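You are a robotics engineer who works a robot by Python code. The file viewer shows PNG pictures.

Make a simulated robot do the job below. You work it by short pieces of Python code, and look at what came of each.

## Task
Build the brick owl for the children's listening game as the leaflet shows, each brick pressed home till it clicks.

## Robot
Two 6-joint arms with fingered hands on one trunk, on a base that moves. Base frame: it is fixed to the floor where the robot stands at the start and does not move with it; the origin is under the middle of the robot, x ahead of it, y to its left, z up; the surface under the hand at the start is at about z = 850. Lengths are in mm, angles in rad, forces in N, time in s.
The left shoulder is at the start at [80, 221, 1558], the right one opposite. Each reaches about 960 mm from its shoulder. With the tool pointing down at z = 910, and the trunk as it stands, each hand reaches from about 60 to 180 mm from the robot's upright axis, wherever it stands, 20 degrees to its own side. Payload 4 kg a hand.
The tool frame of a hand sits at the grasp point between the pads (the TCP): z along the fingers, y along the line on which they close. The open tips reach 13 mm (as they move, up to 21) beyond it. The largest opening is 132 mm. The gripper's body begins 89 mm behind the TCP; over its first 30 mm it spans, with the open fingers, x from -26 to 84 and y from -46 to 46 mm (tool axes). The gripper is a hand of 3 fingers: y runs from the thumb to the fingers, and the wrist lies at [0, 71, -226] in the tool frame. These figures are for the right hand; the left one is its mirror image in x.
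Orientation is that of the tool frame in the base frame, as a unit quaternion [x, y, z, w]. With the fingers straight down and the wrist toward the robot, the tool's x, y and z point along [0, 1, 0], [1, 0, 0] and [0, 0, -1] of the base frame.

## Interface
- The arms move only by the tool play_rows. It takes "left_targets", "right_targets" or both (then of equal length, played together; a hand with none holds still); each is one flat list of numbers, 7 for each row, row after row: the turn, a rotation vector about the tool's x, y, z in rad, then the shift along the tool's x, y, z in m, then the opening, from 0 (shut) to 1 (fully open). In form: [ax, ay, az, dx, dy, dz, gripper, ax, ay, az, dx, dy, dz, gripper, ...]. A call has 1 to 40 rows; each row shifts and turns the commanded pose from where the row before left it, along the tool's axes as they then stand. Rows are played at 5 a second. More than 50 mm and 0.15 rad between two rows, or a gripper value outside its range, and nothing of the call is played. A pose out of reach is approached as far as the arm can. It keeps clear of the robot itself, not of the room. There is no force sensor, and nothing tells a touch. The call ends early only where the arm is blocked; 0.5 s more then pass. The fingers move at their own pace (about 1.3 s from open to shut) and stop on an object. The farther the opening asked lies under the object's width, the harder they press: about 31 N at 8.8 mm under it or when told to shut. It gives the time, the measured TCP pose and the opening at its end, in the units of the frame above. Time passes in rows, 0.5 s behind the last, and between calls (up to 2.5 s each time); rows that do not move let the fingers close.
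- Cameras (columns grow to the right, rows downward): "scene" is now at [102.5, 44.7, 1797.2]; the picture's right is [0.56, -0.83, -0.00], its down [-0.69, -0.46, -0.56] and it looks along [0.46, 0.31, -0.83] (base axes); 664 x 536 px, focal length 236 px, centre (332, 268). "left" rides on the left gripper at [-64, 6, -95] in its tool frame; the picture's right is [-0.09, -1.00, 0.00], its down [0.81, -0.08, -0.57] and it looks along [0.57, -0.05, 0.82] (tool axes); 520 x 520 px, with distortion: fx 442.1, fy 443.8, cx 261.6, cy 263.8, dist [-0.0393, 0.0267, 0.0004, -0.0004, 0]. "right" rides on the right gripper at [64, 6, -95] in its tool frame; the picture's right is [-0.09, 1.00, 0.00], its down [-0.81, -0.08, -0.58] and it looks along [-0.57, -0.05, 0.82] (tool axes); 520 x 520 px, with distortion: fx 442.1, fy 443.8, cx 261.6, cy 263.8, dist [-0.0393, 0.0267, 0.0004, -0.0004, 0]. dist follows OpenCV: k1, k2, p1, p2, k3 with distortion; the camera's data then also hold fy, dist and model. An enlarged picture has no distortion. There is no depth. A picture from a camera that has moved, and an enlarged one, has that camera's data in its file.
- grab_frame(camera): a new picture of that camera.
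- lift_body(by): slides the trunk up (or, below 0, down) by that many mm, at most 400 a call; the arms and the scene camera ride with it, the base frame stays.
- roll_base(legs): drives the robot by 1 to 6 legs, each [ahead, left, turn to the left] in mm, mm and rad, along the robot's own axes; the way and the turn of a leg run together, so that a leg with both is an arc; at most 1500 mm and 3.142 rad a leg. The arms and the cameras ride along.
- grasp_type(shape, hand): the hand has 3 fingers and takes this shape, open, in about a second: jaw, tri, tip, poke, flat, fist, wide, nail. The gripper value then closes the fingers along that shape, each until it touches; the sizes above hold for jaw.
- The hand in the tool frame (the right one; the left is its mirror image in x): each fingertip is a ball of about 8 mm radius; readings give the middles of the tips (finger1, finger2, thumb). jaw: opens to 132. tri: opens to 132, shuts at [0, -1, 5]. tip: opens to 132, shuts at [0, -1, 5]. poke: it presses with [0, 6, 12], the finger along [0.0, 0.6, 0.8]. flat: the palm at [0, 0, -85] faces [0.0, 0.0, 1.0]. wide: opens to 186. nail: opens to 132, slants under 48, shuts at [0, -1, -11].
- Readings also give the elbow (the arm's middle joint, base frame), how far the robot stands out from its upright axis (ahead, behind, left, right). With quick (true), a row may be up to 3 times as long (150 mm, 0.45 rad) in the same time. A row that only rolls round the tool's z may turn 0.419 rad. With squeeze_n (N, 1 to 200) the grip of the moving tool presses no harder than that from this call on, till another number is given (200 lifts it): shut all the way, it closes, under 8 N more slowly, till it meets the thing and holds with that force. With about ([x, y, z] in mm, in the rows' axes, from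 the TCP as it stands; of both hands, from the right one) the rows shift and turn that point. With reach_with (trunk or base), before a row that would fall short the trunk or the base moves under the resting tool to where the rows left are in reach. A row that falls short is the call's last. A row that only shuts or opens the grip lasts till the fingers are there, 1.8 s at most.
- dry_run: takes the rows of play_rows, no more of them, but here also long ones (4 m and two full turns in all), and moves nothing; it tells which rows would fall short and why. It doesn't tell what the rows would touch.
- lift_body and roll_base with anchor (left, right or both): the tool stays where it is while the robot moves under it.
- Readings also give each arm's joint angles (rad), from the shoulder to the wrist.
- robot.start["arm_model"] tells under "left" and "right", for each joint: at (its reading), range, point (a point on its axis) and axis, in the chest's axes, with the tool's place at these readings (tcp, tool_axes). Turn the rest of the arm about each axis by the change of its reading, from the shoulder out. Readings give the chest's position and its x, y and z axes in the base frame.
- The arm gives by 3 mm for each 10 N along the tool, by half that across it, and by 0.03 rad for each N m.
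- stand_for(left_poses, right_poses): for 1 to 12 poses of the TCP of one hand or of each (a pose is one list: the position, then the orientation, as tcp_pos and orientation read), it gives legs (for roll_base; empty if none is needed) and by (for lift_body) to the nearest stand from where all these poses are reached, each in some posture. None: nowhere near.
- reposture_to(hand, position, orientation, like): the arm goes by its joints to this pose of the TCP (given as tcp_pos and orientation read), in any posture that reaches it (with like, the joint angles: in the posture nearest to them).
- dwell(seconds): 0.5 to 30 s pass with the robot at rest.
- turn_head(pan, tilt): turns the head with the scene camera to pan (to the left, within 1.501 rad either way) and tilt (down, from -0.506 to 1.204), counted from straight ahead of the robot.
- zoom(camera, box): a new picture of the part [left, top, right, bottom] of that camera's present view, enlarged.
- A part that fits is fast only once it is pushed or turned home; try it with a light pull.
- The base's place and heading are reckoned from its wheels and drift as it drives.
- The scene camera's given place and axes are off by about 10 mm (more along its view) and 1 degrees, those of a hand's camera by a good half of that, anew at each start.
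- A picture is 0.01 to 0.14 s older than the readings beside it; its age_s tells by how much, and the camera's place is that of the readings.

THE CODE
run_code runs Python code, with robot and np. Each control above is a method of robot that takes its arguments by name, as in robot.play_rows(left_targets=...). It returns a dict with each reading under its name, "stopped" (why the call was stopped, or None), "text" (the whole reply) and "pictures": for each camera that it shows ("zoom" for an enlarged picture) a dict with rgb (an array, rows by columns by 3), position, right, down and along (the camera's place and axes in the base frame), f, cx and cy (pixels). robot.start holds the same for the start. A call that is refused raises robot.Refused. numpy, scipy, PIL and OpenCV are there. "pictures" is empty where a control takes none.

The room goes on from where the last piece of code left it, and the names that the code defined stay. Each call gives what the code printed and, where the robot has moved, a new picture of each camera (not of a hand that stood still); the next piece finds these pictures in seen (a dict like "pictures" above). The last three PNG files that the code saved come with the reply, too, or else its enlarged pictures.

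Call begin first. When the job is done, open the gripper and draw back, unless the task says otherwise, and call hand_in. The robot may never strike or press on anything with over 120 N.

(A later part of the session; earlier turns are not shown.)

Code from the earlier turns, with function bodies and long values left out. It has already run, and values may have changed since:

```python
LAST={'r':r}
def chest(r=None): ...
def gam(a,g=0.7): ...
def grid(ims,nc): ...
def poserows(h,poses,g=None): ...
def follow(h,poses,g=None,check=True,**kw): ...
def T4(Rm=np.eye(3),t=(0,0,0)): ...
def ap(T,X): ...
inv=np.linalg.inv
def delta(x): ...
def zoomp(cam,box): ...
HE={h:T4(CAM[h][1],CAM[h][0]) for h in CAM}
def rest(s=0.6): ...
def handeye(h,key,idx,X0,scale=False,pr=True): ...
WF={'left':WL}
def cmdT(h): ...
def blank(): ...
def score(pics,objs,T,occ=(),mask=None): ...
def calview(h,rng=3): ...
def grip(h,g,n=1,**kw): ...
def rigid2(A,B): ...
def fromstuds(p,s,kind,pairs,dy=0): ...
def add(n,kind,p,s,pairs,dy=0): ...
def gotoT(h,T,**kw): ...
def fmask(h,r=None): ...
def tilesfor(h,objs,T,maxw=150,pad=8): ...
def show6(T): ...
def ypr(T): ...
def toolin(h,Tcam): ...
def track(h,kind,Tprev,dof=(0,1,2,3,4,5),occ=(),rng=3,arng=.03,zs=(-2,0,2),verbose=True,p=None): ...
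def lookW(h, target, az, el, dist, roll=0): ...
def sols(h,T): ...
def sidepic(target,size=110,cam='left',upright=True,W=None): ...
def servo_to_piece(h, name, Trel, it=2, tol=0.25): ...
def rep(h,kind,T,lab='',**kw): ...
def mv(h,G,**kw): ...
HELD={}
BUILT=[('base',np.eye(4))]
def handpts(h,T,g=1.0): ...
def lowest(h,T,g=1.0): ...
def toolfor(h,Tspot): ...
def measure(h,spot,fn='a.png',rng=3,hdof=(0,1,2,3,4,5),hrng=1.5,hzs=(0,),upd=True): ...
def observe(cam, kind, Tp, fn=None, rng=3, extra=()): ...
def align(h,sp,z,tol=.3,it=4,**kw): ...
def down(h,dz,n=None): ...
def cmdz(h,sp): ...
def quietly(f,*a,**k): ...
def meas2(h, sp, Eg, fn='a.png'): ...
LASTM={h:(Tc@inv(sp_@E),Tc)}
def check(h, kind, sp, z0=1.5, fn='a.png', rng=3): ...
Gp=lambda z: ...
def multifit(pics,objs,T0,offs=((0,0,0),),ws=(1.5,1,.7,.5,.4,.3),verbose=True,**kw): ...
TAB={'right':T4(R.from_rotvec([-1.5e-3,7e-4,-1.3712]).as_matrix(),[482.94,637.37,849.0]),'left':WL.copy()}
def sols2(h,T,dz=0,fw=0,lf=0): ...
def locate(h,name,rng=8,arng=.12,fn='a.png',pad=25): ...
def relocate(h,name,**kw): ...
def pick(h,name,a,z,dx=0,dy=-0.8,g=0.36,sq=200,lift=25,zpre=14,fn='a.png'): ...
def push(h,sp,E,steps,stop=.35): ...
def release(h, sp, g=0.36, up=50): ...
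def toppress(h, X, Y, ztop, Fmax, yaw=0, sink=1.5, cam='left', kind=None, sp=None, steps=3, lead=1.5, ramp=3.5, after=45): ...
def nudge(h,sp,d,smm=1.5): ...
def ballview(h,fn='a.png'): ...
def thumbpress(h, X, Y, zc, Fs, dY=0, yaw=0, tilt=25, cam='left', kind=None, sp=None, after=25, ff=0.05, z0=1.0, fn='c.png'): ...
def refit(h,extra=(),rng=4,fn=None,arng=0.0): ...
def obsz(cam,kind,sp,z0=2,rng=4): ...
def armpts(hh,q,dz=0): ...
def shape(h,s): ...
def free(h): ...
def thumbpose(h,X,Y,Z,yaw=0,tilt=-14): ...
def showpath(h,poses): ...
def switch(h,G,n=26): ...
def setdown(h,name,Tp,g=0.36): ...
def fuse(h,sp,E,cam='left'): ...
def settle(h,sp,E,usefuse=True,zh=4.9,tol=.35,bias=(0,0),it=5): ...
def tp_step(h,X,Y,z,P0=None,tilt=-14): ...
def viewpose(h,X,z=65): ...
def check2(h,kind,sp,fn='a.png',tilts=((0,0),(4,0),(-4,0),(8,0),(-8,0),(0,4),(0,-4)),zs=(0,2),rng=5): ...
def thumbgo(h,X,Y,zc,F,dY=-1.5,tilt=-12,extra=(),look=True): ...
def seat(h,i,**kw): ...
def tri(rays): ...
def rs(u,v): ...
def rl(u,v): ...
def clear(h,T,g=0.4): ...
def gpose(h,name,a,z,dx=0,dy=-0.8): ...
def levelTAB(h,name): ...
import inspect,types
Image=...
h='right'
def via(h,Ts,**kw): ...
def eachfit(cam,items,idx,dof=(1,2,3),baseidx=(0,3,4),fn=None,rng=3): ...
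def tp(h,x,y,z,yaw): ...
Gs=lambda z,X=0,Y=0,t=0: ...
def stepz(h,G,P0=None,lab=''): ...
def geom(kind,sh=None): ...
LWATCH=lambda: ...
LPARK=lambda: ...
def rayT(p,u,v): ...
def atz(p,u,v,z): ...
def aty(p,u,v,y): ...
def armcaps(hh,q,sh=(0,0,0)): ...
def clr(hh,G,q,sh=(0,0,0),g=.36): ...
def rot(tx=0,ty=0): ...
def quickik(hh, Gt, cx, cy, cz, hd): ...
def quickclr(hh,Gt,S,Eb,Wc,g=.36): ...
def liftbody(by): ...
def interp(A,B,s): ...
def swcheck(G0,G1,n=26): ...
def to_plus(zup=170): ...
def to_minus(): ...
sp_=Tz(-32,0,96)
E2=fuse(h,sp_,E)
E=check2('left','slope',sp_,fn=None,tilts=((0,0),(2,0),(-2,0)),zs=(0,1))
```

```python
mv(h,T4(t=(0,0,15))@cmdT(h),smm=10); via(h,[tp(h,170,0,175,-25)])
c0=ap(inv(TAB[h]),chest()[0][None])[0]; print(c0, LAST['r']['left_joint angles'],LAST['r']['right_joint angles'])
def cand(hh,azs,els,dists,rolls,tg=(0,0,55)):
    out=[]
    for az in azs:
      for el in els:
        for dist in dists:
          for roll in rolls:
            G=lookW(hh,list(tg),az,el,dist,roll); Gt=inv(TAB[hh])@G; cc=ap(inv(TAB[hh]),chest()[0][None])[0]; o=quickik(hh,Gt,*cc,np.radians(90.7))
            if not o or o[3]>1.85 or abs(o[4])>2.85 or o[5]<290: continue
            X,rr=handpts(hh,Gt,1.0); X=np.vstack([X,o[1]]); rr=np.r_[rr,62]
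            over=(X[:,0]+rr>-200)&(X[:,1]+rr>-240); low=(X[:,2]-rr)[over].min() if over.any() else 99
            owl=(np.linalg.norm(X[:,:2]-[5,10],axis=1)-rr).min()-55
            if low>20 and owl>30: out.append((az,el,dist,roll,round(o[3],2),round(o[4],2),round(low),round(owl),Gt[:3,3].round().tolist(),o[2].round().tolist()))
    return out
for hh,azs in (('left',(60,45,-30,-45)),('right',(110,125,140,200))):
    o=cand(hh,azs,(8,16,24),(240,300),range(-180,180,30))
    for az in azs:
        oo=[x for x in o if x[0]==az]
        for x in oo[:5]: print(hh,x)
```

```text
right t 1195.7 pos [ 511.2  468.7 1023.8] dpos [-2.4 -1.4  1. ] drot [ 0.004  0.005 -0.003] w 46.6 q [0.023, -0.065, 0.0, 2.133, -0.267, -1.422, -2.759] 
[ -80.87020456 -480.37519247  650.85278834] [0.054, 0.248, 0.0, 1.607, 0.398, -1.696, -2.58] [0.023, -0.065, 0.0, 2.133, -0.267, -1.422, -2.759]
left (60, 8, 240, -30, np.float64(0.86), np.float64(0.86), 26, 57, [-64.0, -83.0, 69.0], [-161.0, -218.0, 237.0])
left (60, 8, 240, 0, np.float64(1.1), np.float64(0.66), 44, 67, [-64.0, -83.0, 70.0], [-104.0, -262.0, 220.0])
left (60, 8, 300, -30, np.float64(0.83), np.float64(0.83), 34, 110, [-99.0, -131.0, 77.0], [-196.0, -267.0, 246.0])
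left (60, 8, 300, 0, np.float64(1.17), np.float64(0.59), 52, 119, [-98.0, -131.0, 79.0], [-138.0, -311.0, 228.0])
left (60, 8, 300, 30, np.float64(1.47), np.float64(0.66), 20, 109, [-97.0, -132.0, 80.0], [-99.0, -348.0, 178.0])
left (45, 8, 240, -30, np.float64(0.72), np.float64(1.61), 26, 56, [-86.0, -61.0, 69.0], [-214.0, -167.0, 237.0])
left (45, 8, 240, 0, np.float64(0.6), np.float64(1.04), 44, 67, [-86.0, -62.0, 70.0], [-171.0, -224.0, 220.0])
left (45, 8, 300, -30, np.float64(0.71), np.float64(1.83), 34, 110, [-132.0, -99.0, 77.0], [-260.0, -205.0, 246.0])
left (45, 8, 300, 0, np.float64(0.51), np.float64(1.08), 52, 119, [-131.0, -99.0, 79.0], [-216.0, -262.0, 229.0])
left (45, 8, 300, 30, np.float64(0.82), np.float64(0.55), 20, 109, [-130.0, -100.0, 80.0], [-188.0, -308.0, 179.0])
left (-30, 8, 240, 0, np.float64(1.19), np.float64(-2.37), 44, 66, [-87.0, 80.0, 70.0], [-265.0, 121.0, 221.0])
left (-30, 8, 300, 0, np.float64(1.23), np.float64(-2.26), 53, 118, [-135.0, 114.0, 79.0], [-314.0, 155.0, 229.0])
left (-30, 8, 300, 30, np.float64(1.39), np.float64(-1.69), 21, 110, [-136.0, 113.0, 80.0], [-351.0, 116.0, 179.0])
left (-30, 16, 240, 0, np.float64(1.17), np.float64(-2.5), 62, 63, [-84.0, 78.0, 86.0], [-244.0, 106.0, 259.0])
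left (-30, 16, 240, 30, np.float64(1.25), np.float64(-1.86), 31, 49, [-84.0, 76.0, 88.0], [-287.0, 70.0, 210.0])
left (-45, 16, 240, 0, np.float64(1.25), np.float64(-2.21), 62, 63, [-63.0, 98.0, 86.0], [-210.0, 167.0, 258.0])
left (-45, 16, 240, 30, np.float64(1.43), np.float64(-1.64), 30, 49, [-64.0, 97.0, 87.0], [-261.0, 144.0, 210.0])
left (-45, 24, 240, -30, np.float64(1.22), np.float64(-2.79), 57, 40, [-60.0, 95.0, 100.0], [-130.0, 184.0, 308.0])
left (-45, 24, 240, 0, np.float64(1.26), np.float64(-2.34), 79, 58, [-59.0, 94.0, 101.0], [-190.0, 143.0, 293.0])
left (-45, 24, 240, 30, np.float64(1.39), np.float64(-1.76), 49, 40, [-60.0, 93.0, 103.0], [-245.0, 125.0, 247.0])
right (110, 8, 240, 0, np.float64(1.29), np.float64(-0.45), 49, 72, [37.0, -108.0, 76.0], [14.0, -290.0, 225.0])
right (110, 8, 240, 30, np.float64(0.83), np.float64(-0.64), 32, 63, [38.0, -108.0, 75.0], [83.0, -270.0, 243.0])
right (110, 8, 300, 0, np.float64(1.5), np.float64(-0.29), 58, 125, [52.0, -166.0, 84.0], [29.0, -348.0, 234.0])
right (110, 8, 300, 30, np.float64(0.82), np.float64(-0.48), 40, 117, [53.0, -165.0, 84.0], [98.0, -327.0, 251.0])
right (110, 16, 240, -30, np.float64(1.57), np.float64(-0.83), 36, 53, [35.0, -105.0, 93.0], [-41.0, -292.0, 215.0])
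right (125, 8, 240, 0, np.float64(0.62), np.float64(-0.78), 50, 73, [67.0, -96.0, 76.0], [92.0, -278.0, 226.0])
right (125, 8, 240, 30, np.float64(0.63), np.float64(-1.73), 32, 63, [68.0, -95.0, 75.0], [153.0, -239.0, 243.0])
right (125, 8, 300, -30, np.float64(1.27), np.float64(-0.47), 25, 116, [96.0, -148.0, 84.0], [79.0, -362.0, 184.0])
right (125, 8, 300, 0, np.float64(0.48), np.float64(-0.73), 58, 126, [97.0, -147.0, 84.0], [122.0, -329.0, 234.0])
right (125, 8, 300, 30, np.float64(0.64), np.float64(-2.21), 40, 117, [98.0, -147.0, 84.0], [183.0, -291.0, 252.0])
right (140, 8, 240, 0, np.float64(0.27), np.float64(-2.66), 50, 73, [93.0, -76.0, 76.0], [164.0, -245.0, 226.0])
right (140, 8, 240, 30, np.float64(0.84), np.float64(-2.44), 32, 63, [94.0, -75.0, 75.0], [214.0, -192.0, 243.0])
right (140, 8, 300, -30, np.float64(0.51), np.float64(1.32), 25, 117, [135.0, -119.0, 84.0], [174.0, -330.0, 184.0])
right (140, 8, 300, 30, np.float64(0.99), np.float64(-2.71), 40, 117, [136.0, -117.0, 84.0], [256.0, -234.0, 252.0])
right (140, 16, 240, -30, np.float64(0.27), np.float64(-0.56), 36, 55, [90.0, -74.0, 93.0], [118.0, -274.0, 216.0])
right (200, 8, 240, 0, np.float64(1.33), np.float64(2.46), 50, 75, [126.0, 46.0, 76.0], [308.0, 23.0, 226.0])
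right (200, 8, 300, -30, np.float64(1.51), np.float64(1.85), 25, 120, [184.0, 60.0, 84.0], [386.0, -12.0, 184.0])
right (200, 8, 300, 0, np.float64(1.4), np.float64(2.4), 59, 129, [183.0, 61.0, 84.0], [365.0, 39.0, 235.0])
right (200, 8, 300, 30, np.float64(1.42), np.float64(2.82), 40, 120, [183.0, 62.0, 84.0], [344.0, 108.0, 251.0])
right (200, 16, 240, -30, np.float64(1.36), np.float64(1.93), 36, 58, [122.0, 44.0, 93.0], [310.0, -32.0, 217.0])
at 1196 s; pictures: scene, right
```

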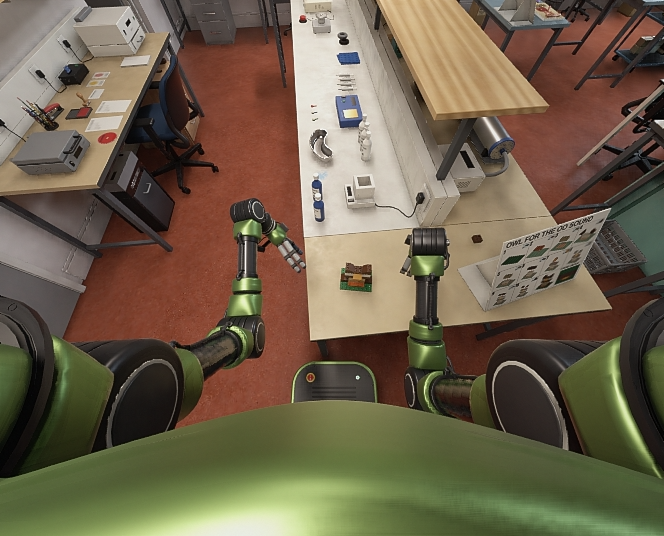

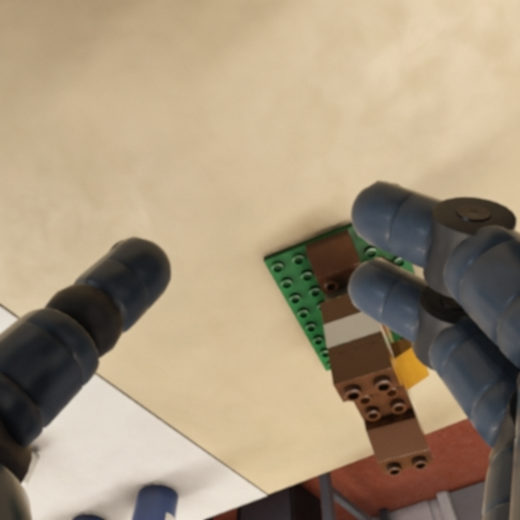

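```python
def pathok(hh,Ts,g=1.0):
    A=cmdT(hh); worst=[1e9,1e9]
    for B in Ts:
        for s in np.linspace(0,1,8):
            X,rr=handpts(hh,inv(WF[hh])@interp(A,B,s),g); worst[0]=min(worst[0],(X[:,2]-rr).min())
            d=np.linalg.norm(np.maximum(np.abs(X-[0,0,60])-[64,48,60],0),axis=1)-rr; worst[1]=min(worst[1],d.min())
        A=B
    print(hh,'lowest, owl gap',np.round(worst)); return worst[0]>15 and worst[1]>25
TR=[lookW(h,[0,0,70],150,16,320,30),lookW(h,[0,0,55],140,8,260,30),lookW(h,[0,0,55],125,8,250,30),lookW(h,[0,0,55],112,8,245,30)]
TL=[lookW('left',[0,0,60],-15,18,300,-10),lookW('left',[0,0,55],-30,16,250,15),lookW('left',[0,0,55],-47,16,245,30)]
if pathok(h,TR) and pathok('left',TL):
    grip(h,1.0); via(h,TR); via('left',TL); rest(.5)
    refit(h,rng=6,arng=.015); refit('left',rng=6,arng=.015)
    Image.fromarray(np.hstack([sidepic([0,0,58],175,h)[1],sidepic([0,0,58],175,'left')[1]])).resize((1560,780),Image.LANCZOS).save('a.png')
```

```text
right lowest, owl gap [31. 55.]
left lowest, owl gap [34. 55.]
right hand would fall short: row 9, 10, 11, 12, 13 (row 9: the arm would meet the robot's body; short by 27.0 mm and 0.07 rad; another posture of the arm reaches the last pose; with reach_with the robot looks for a place from which the rows are in reach)
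right fingertips at the last pose, as now bent (base frame): [[339.0, 633.0, 947.0], [356.0, 634.0, 963.0], [410.0, 515.0, 891.0]]
Traceback (most recent call last):
  File "code173", line 12, in <module>
    grip(h,1.0); via(h,TR); via('left',TL); rest(.5)
                 ~~~^^^^^^
  File "code111", line 1, in via
    def via(h,Ts,**kw): return follow(h,[(T[:3,3],T[:3,:3]) for T in Ts],**kw)
                               ~~~~~~^^^^^^^^^^^^^^^^^^^^^^^^^^^^^^^^^^^^^^^^^
  File "code15", line 12, in follow
    if 'every row is in reach' not in t: print(t); raise RuntimeError('reach')
                                                   ^^^^^^^^^^^^^^^^^^^^^^^^^^^
RuntimeError: reach
at 1197 s; pictures: scene, right
```

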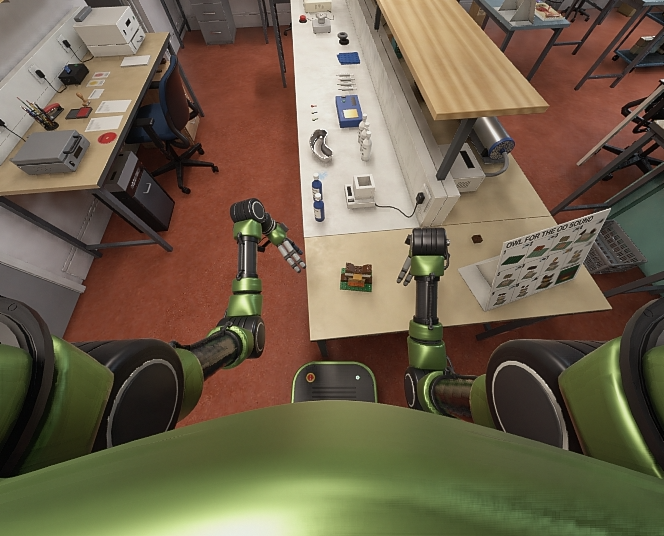

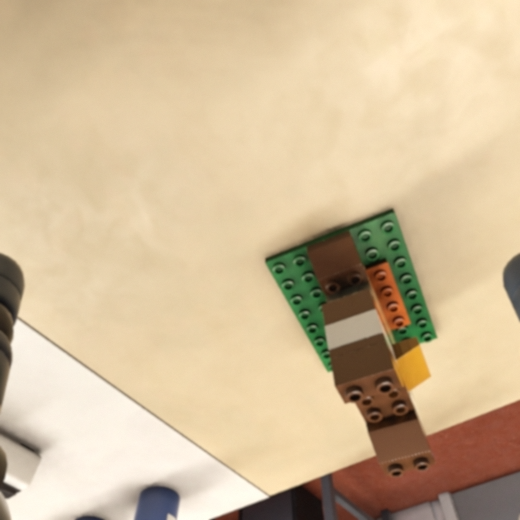

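```python
TR=[lookW(h,[0,0,70],150,16,300,30),lookW(h,[0,0,55],138,10,235,30)]
if pathok(h,TR):
    via(h,TR); via('left',TL); rest(.5)
    refit(h,rng=6,arng=.015); refit('left',rng=6,arng=.015)
    Image.fromarray(np.hstack([sidepic([0,0,58],175,h)[1],sidepic([0,0,58],175,'left')[1]])).resize((1560,780),Image.LANCZOS).save('a.png')
```

```text
right lowest, owl gap [34. 59.]
right hand would fall short: row 9, 10 (row 9: the arm would meet the robot's body; short by 3.0 mm and 0.017 rad; the last pose is in reach with the trunk moved by 50.0 mm; with reach_with the robot looks for a place from which the rows are in reach)
right fingertips at the last pose, as now bent (base frame): [[361.0, 576.0, 950.0], [377.0, 585.0, 966.0], [476.0, 499.0, 893.0]]
Traceback (most recent call last):
  File "code174", line 3, in <module>
    via(h,TR); via('left',TL); rest(.5)
    ~~~^^^^^^
  File "code111", line 1, in via
    def via(h,Ts,**kw): return follow(h,[(T[:3,3],T[:3,:3]) for T in Ts],**kw)
                               ~~~~~~^^^^^^^^^^^^^^^^^^^^^^^^^^^^^^^^^^^^^^^^^
  File "code15", line 12, in follow
    if 'every row is in reach' not in t: print(t); raise RuntimeError('reach')
                                                   ^^^^^^^^^^^^^^^^^^^^^^^^^^^
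RuntimeError: reach
at 1197 s; pictures: scene
```

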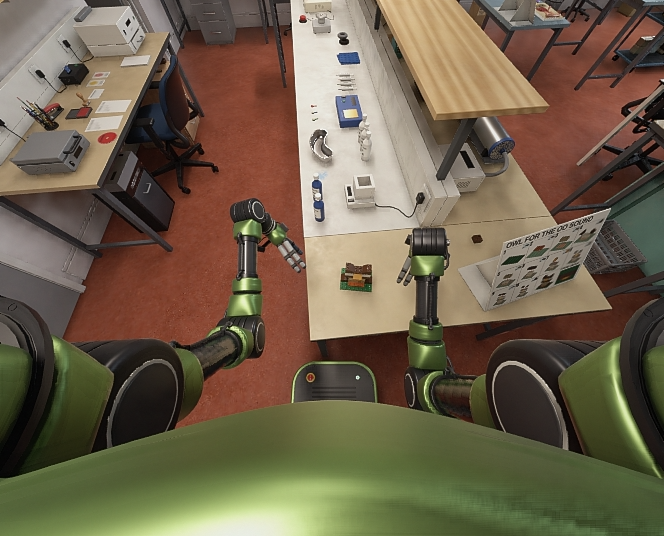

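```python
def drytest(hh,Ts):
    rows=poserows(hh,[(T[:3,3],T[:3,:3]) for T in Ts]); 
    return 'every row is in reach' in robot.dry_run(**{hh+'_targets':[float(x) for x in np.ravel(rows)]})['text']
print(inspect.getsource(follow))
for az,el,dist,roll in ((130,16,225,45),(135,16,225,45),(135,18,225,30),(140,14,230,40),(143,12,230,30),(148,12,235,30)):
    TR=[lookW(h,[0,0,70],155,20,290,30),lookW(h,[0,0,55],az,el,dist,roll)]
    if not pathok(h,TR): continue
    try: via(h,TR); print('took',az,el,dist,roll); break
    except RuntimeError as e:
        if str(e)!='reach': raise
via('left',TL); rest(.5)
refit(h,rng=6,arng=.015); refit('left',rng=6,arng=.015)
Image.fromarray(np.hstack([sidepic([0,0,58],175,h)[1],sidepic([0,0,58],175,'left')[1]])).resize((1560,780),Image.LANCZOS).save('a.png')
```

```text
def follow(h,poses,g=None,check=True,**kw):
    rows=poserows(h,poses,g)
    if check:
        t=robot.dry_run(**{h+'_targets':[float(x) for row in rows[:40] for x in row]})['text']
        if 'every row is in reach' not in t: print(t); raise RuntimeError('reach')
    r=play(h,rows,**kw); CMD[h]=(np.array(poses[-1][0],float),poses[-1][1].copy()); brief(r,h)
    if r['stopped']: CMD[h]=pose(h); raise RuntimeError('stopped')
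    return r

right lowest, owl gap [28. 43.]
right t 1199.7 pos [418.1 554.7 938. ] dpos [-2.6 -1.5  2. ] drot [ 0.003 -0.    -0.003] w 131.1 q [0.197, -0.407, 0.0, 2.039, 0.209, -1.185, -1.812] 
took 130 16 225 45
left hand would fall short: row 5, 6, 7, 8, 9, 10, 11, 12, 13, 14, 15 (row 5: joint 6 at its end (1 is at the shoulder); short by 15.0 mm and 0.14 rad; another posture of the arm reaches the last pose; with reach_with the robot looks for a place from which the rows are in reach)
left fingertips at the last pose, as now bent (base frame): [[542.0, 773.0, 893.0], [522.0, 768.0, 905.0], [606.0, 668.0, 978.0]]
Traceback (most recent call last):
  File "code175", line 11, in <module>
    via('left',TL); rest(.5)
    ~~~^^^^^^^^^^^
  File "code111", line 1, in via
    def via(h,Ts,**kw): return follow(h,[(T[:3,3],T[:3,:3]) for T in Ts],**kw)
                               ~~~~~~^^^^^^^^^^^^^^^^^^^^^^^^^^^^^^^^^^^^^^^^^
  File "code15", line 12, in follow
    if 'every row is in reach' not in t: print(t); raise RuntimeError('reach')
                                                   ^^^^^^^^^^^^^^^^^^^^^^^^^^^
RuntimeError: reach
at 1200 s; pictures: scene, right
```

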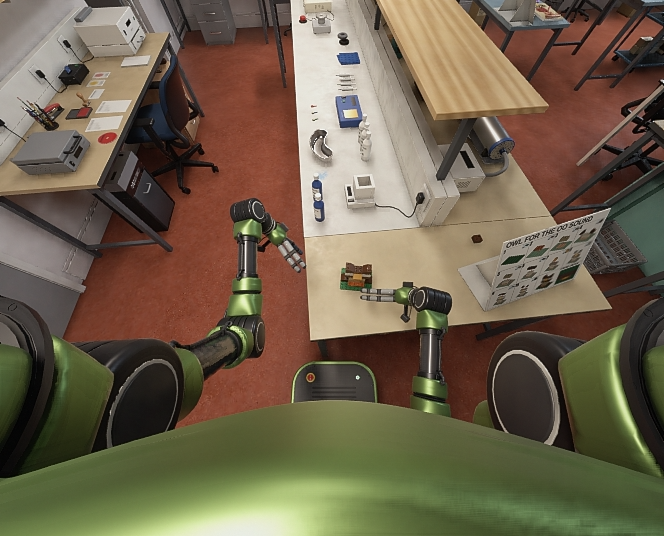

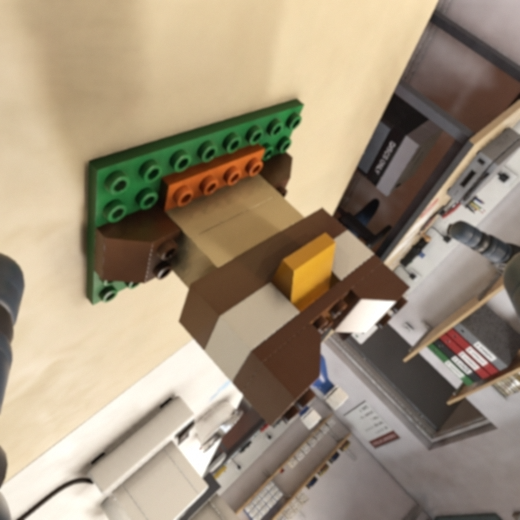

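```python
rest(.5); refit(h,rng=6,arng=.015)
Image.fromarray(sidepic([0,0,58],185,h)[1]).resize((900,900),Image.LANCZOS).save('a.png')
tg=[(-30,-16,14),(5,-20,14),(45,-16,14),(-15,-16,42),(25,-16,42),(48,-10,62)]
Image.fromarray(grid([sidepic(t,55,h)[1] for t in tg],3)).save('b.png')
tg=[(-32,-16,90),(0,-20,82),(32,-16,92),(48,0,92),(-30,-16,66),(25,-16,68)]
Image.fromarray(grid([sidepic(t,50,h)[1] for t in tg],3)).save('c.png')
```

```text
fit base n 2992 of 3124 inl 0.30 med 0.219 {}
  frame moved [ 0.7   1.34 -0.27] yaw 0.39 tilt [-0.07  0.25] | from table [ 5.95 14.    0.04] yaw -4.72 tilt [-0.38  0.44]
at 1200 s; pictures: scene, a.png, b.png, c.png
```

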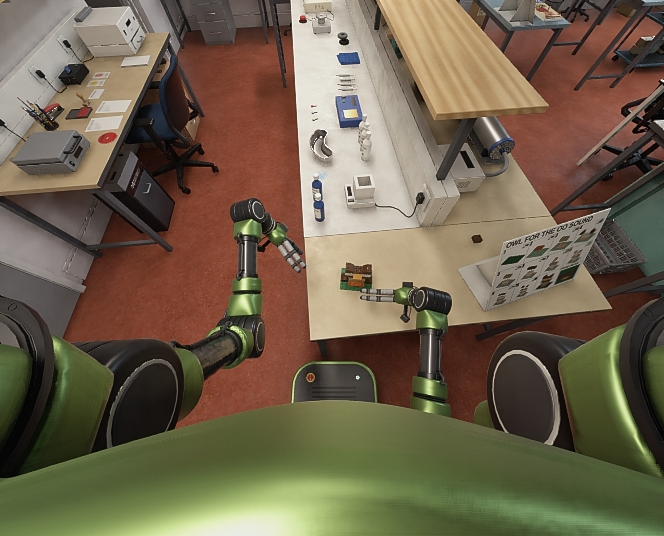

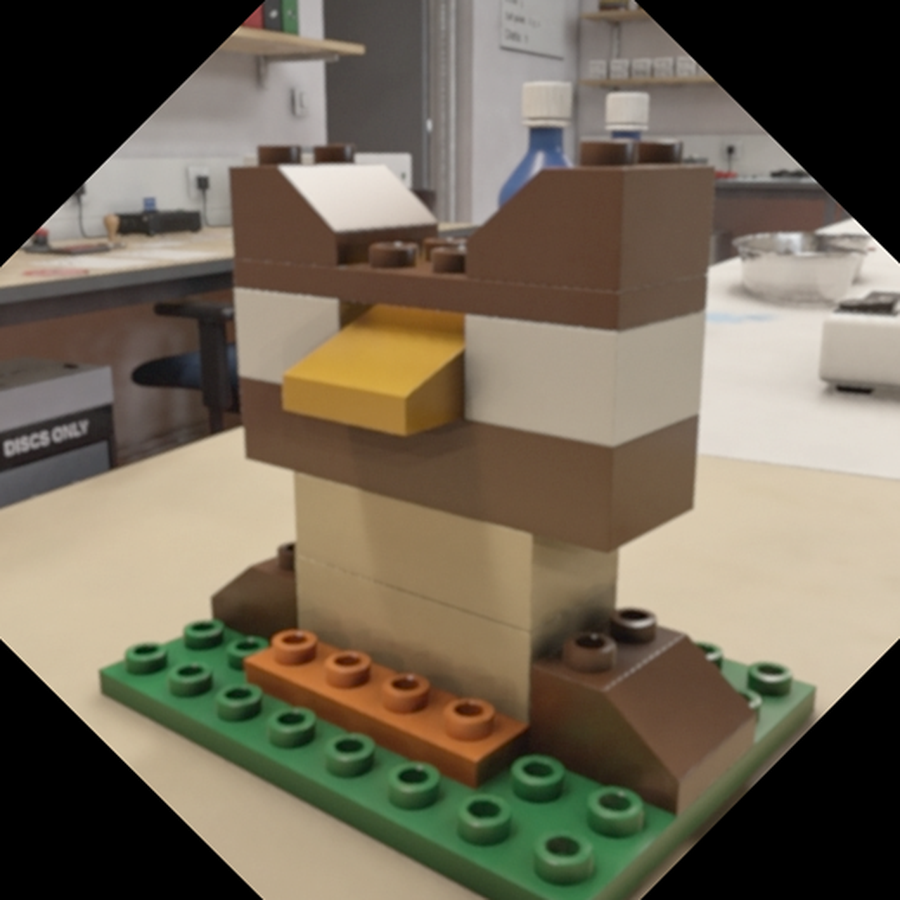

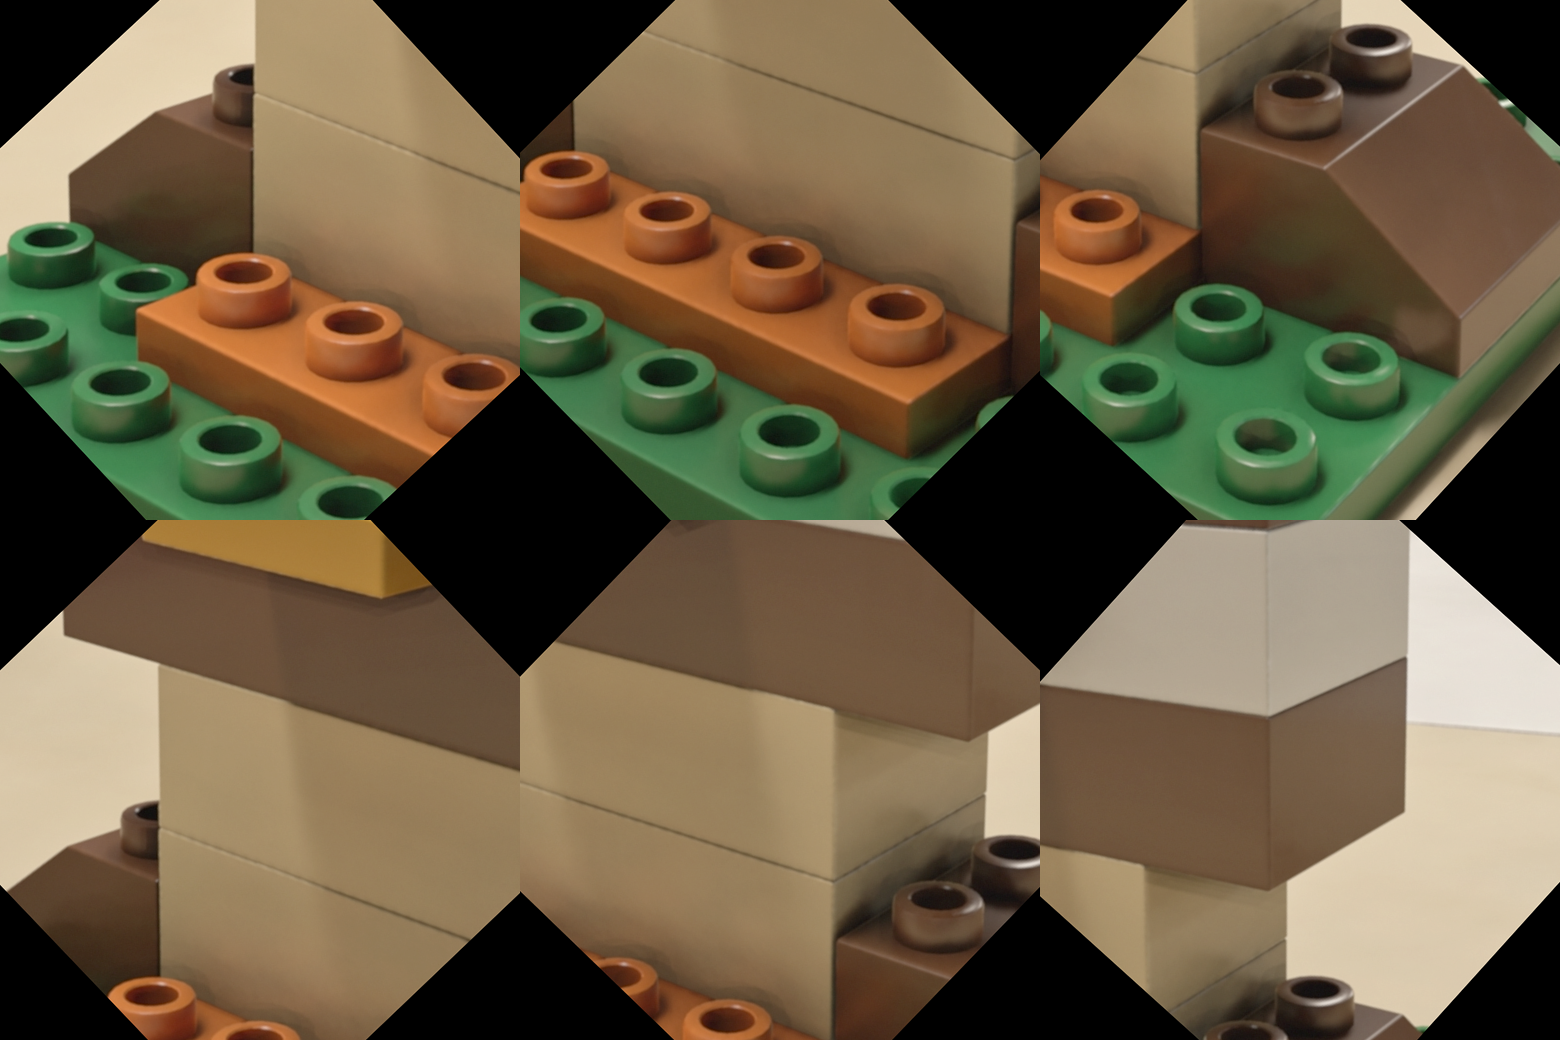

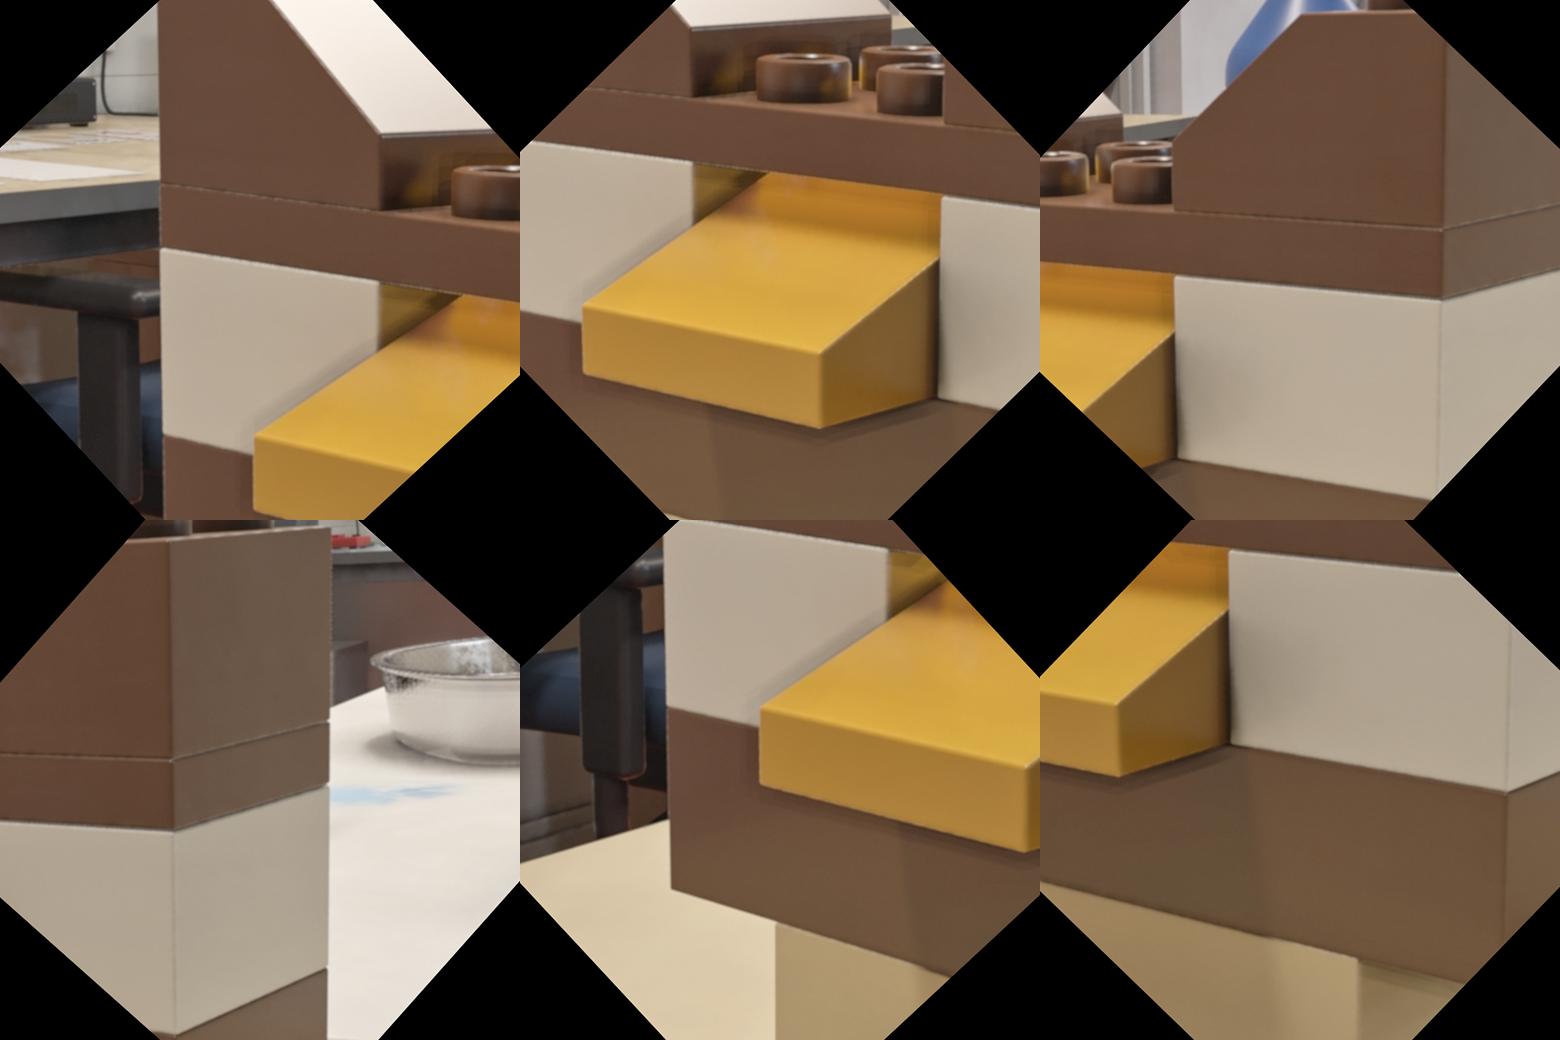

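```python
done=False
for az,el,dist,roll in ((-45,22,240,-45),(-40,20,240,-45),(-35,18,240,-45),(-30,18,245,-45),(-22,18,245,-45)):
    TL=[lookW('left',[0,0,65],az/2,20,290,-48),lookW('left',[0,0,55],az,el,dist,roll)]
    s=sols('left',TL[-1]); print(az,s)
    if not s or s[0][0][6]>0 or not pathok('left',TL): continue
    try: via('left',TL); done=True; break
    except RuntimeError as e:
        if str(e)!='reach': raise
rest(.5); refit('left',rng=6,arng=.015)
Image.fromarray(sidepic([0,0,58],185,'left')[1]).resize((900,900),Image.LANCZOS).save('a.png')
tg=[(-55,10,14),(-10,16,18),(40,16,16),(-25,16,42),(25,16,42),(-48,10,62)]
Image.fromarray(grid([sidepic(t,55,'left')[1] for t in tg],3)).save('b.png')
tg=[(-32,16,92),(0,16,82),(32,16,92),(-48,0,92),(-20,16,68),(25,16,68)]
Image.fromarray(grid([sidepic(t,50,'left')[1] for t in tg],3)).save('c.png')
```

```text
-45 []
-40 []
-35 []
-30 []
-22 [([-0.19, 0.62, 0.0, 0.8, 0.46, -1.39, -2.93], 0.07)]
left lowest, owl gap [33. 37.]
left t 1201.7 pos [527.6 746.1 943.1] dpos [0.8 1.4 2. ] drot [-0.001  0.004  0.001] w 130.5 q [-0.187, 0.6, 0.0, 0.853, 0.461, -1.419, -2.92] 
  fit base n 3175 of 3316 inl 0.38 med 0.170 {}
  frame moved [-2.36  0.26  0.29] yaw -0.02 tilt [ 0.02 -0.19] | from table [ 2.94 10.26 -2.84] yaw -5.51 tilt [ 0.39 -0.16]
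at 1202 s; pictures: scene, left, a.png, b.png, c.png
```

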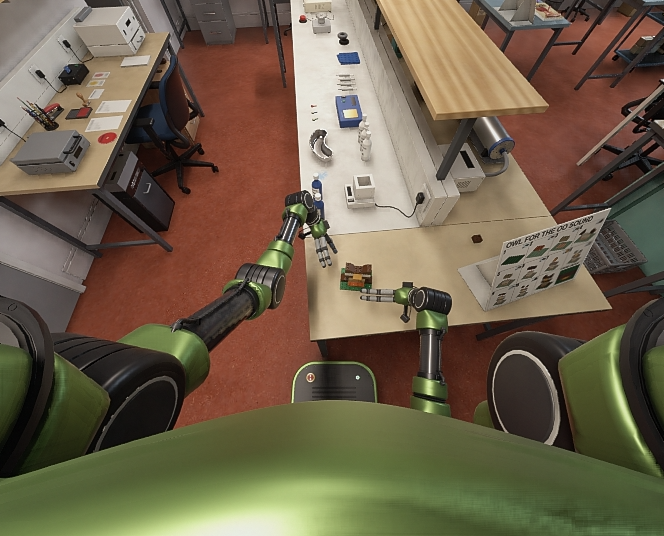

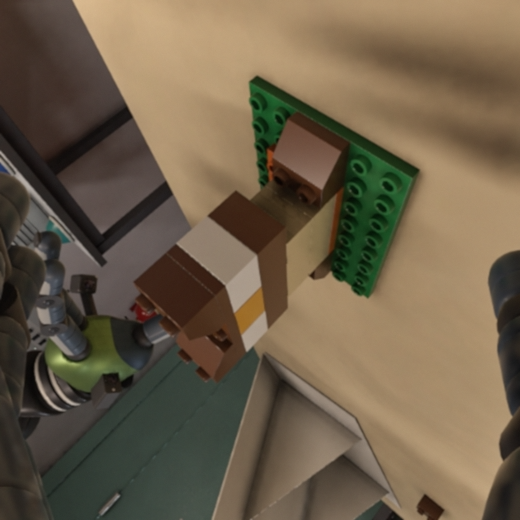

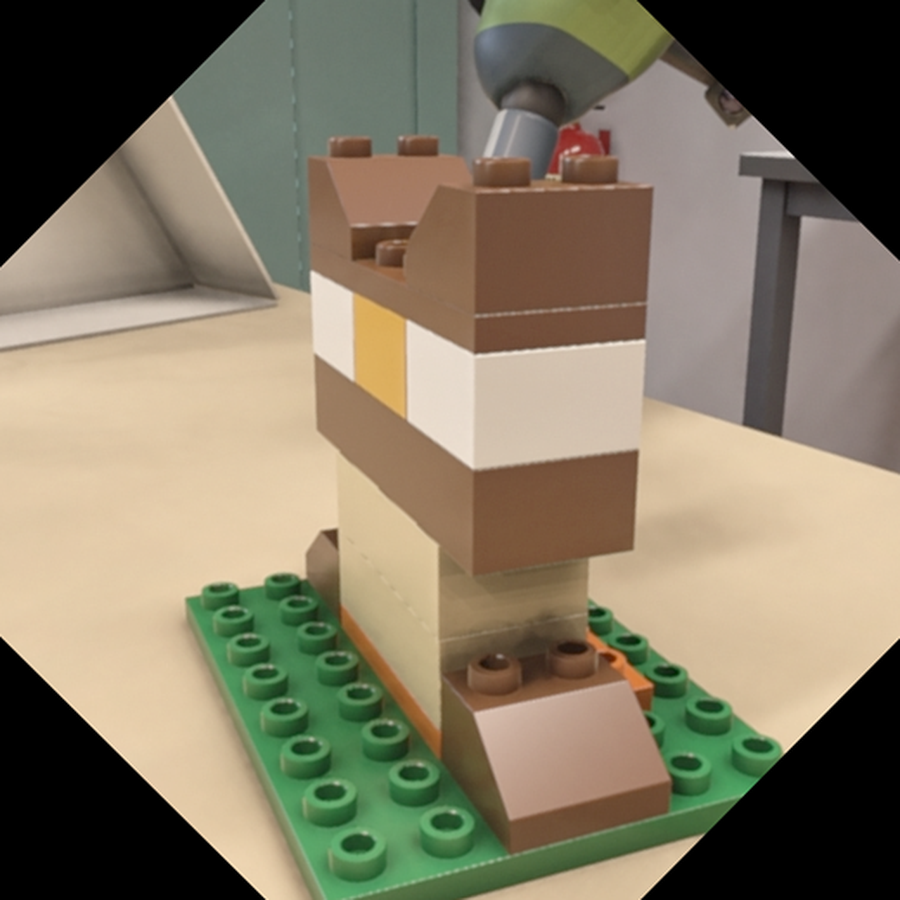

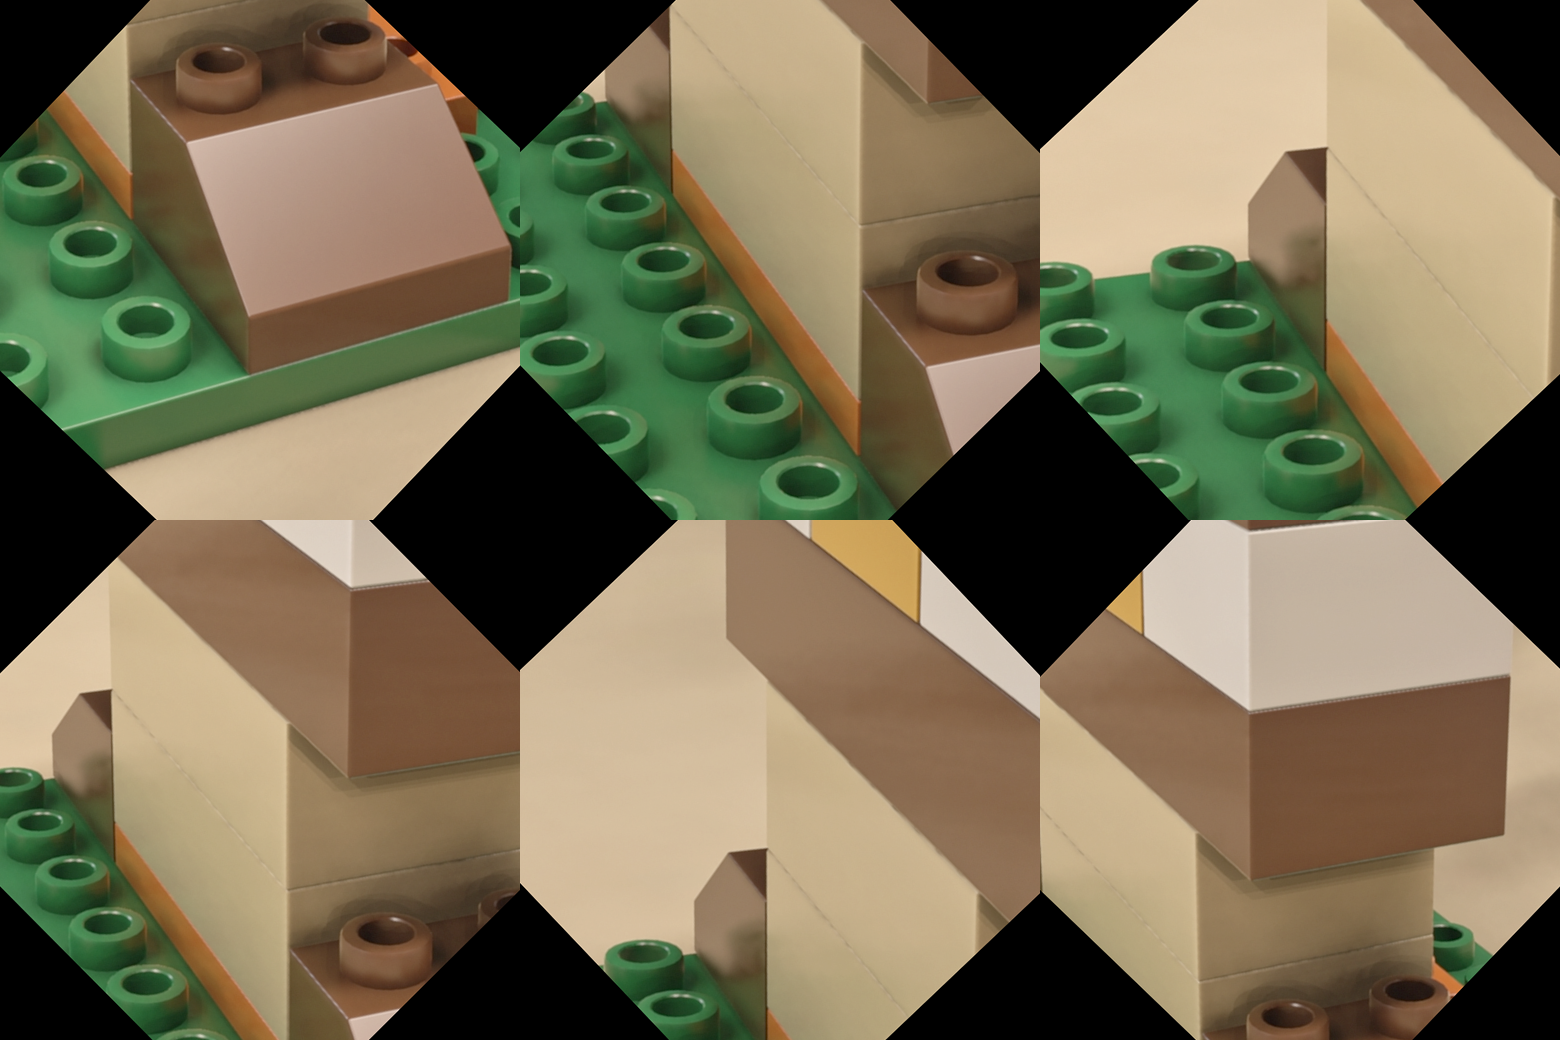

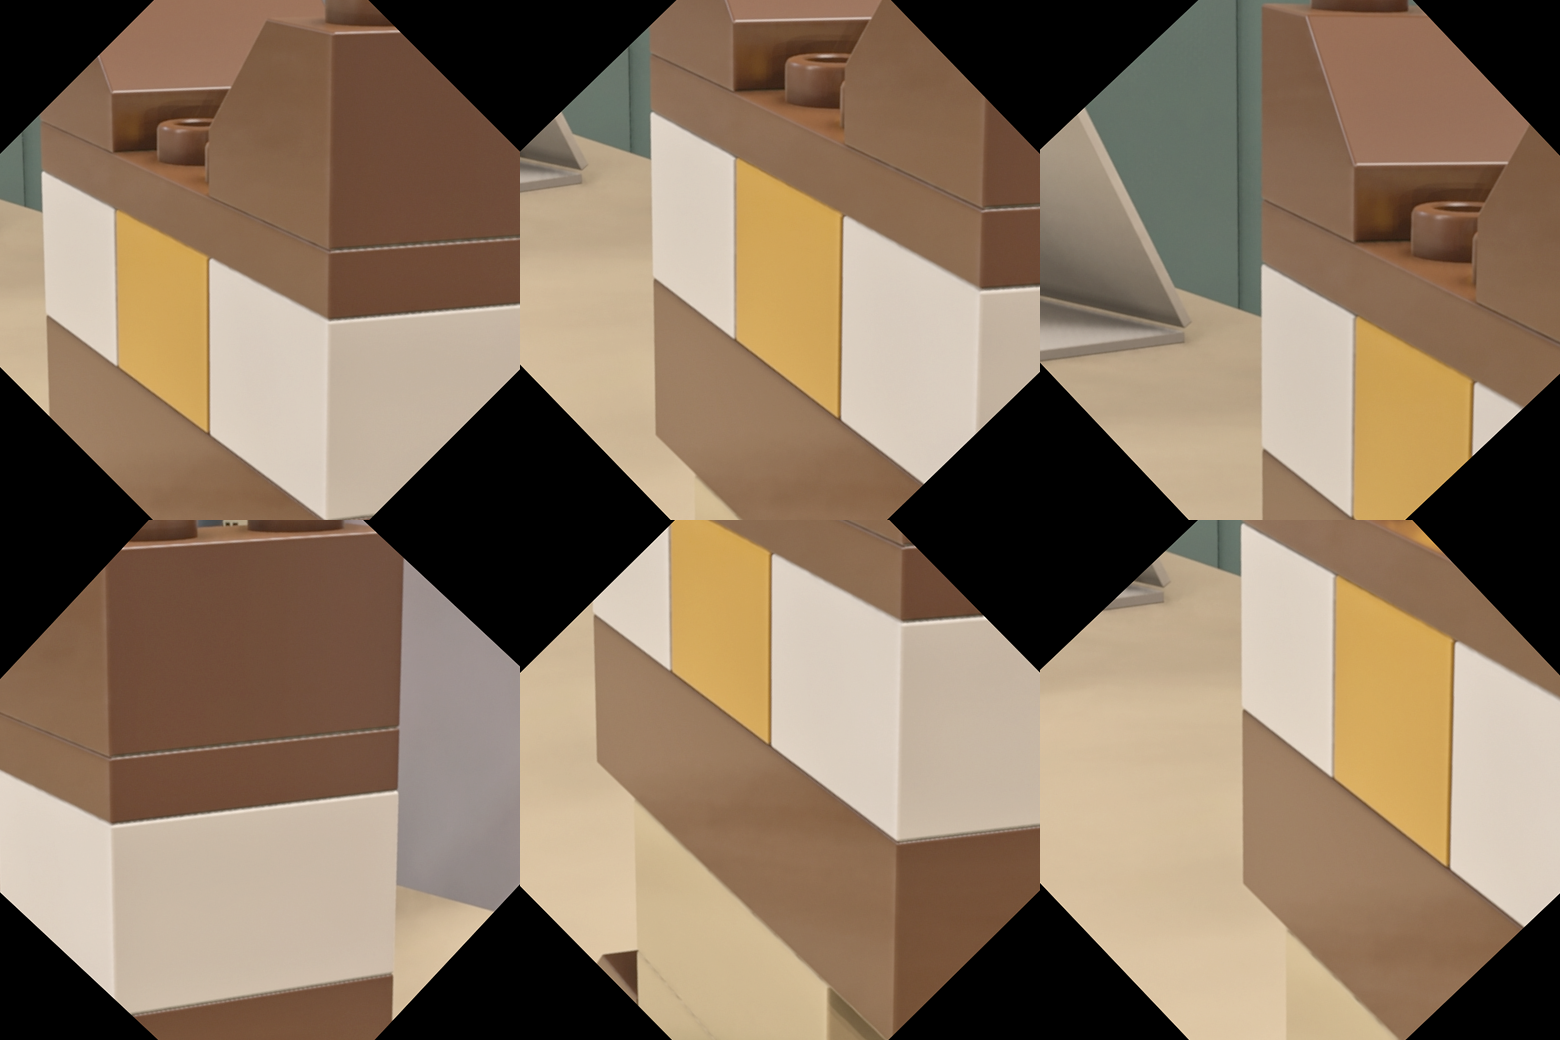

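```python
TL=[lookW('left',[0,0,65],-11,20,300,-48),lookW('left',[0,0,90],5,20,430,-45)]
TR=[lookW(h,[0,0,70],155,20,300,30),tp(h,215,-20,180,-35)]
assert pathok('left',TL) and pathok(h,TR)
via('left',TL); via(h,TR); rest(1)
p1=zoomp('scene',[488,205,612,305]); Image.fromarray(gam(p1['rgb'],.75)).resize((1328,1072),Image.LANCZOS).save('a.png')
p2=zoomp('scene',[300,220,500,345]); Image.fromarray(gam(p2['rgb'],.8)).resize((996,804),Image.LANCZOS).save('b.png')
r=LAST['r']; print(r['left_gripper_width'],r['right_gripper_width'],r['left_tcp_pos'],r['right_tcp_pos'])
```

```text
left lowest, owl gap [33. 35.]
right lowest, owl gap [28. 42.]
left t 1204.1 pos [ 437.1  922.1 1044.7] dpos [-1.4  2.5  0.4] drot [0.001 0.004 0.004] w 130.5 q [0.232, 0.279, 0.0, 1.67, 0.429, -1.838, -2.669] 
right t 1206.8 pos [ 500.2  422.6 1030.4] dpos [-2.7  0.6  2.7] drot [ 0.002  0.    -0.008] w 131.1 q [0.124, -0.089, 0.0, 2.175, -0.318, -1.459, -2.7] 
130.5 131.1 [437.0, 922.0, 1044.8] [500.0, 422.6, 1030.4]
at 1208 s; pictures: scene, right, left, a.png, b.png
```

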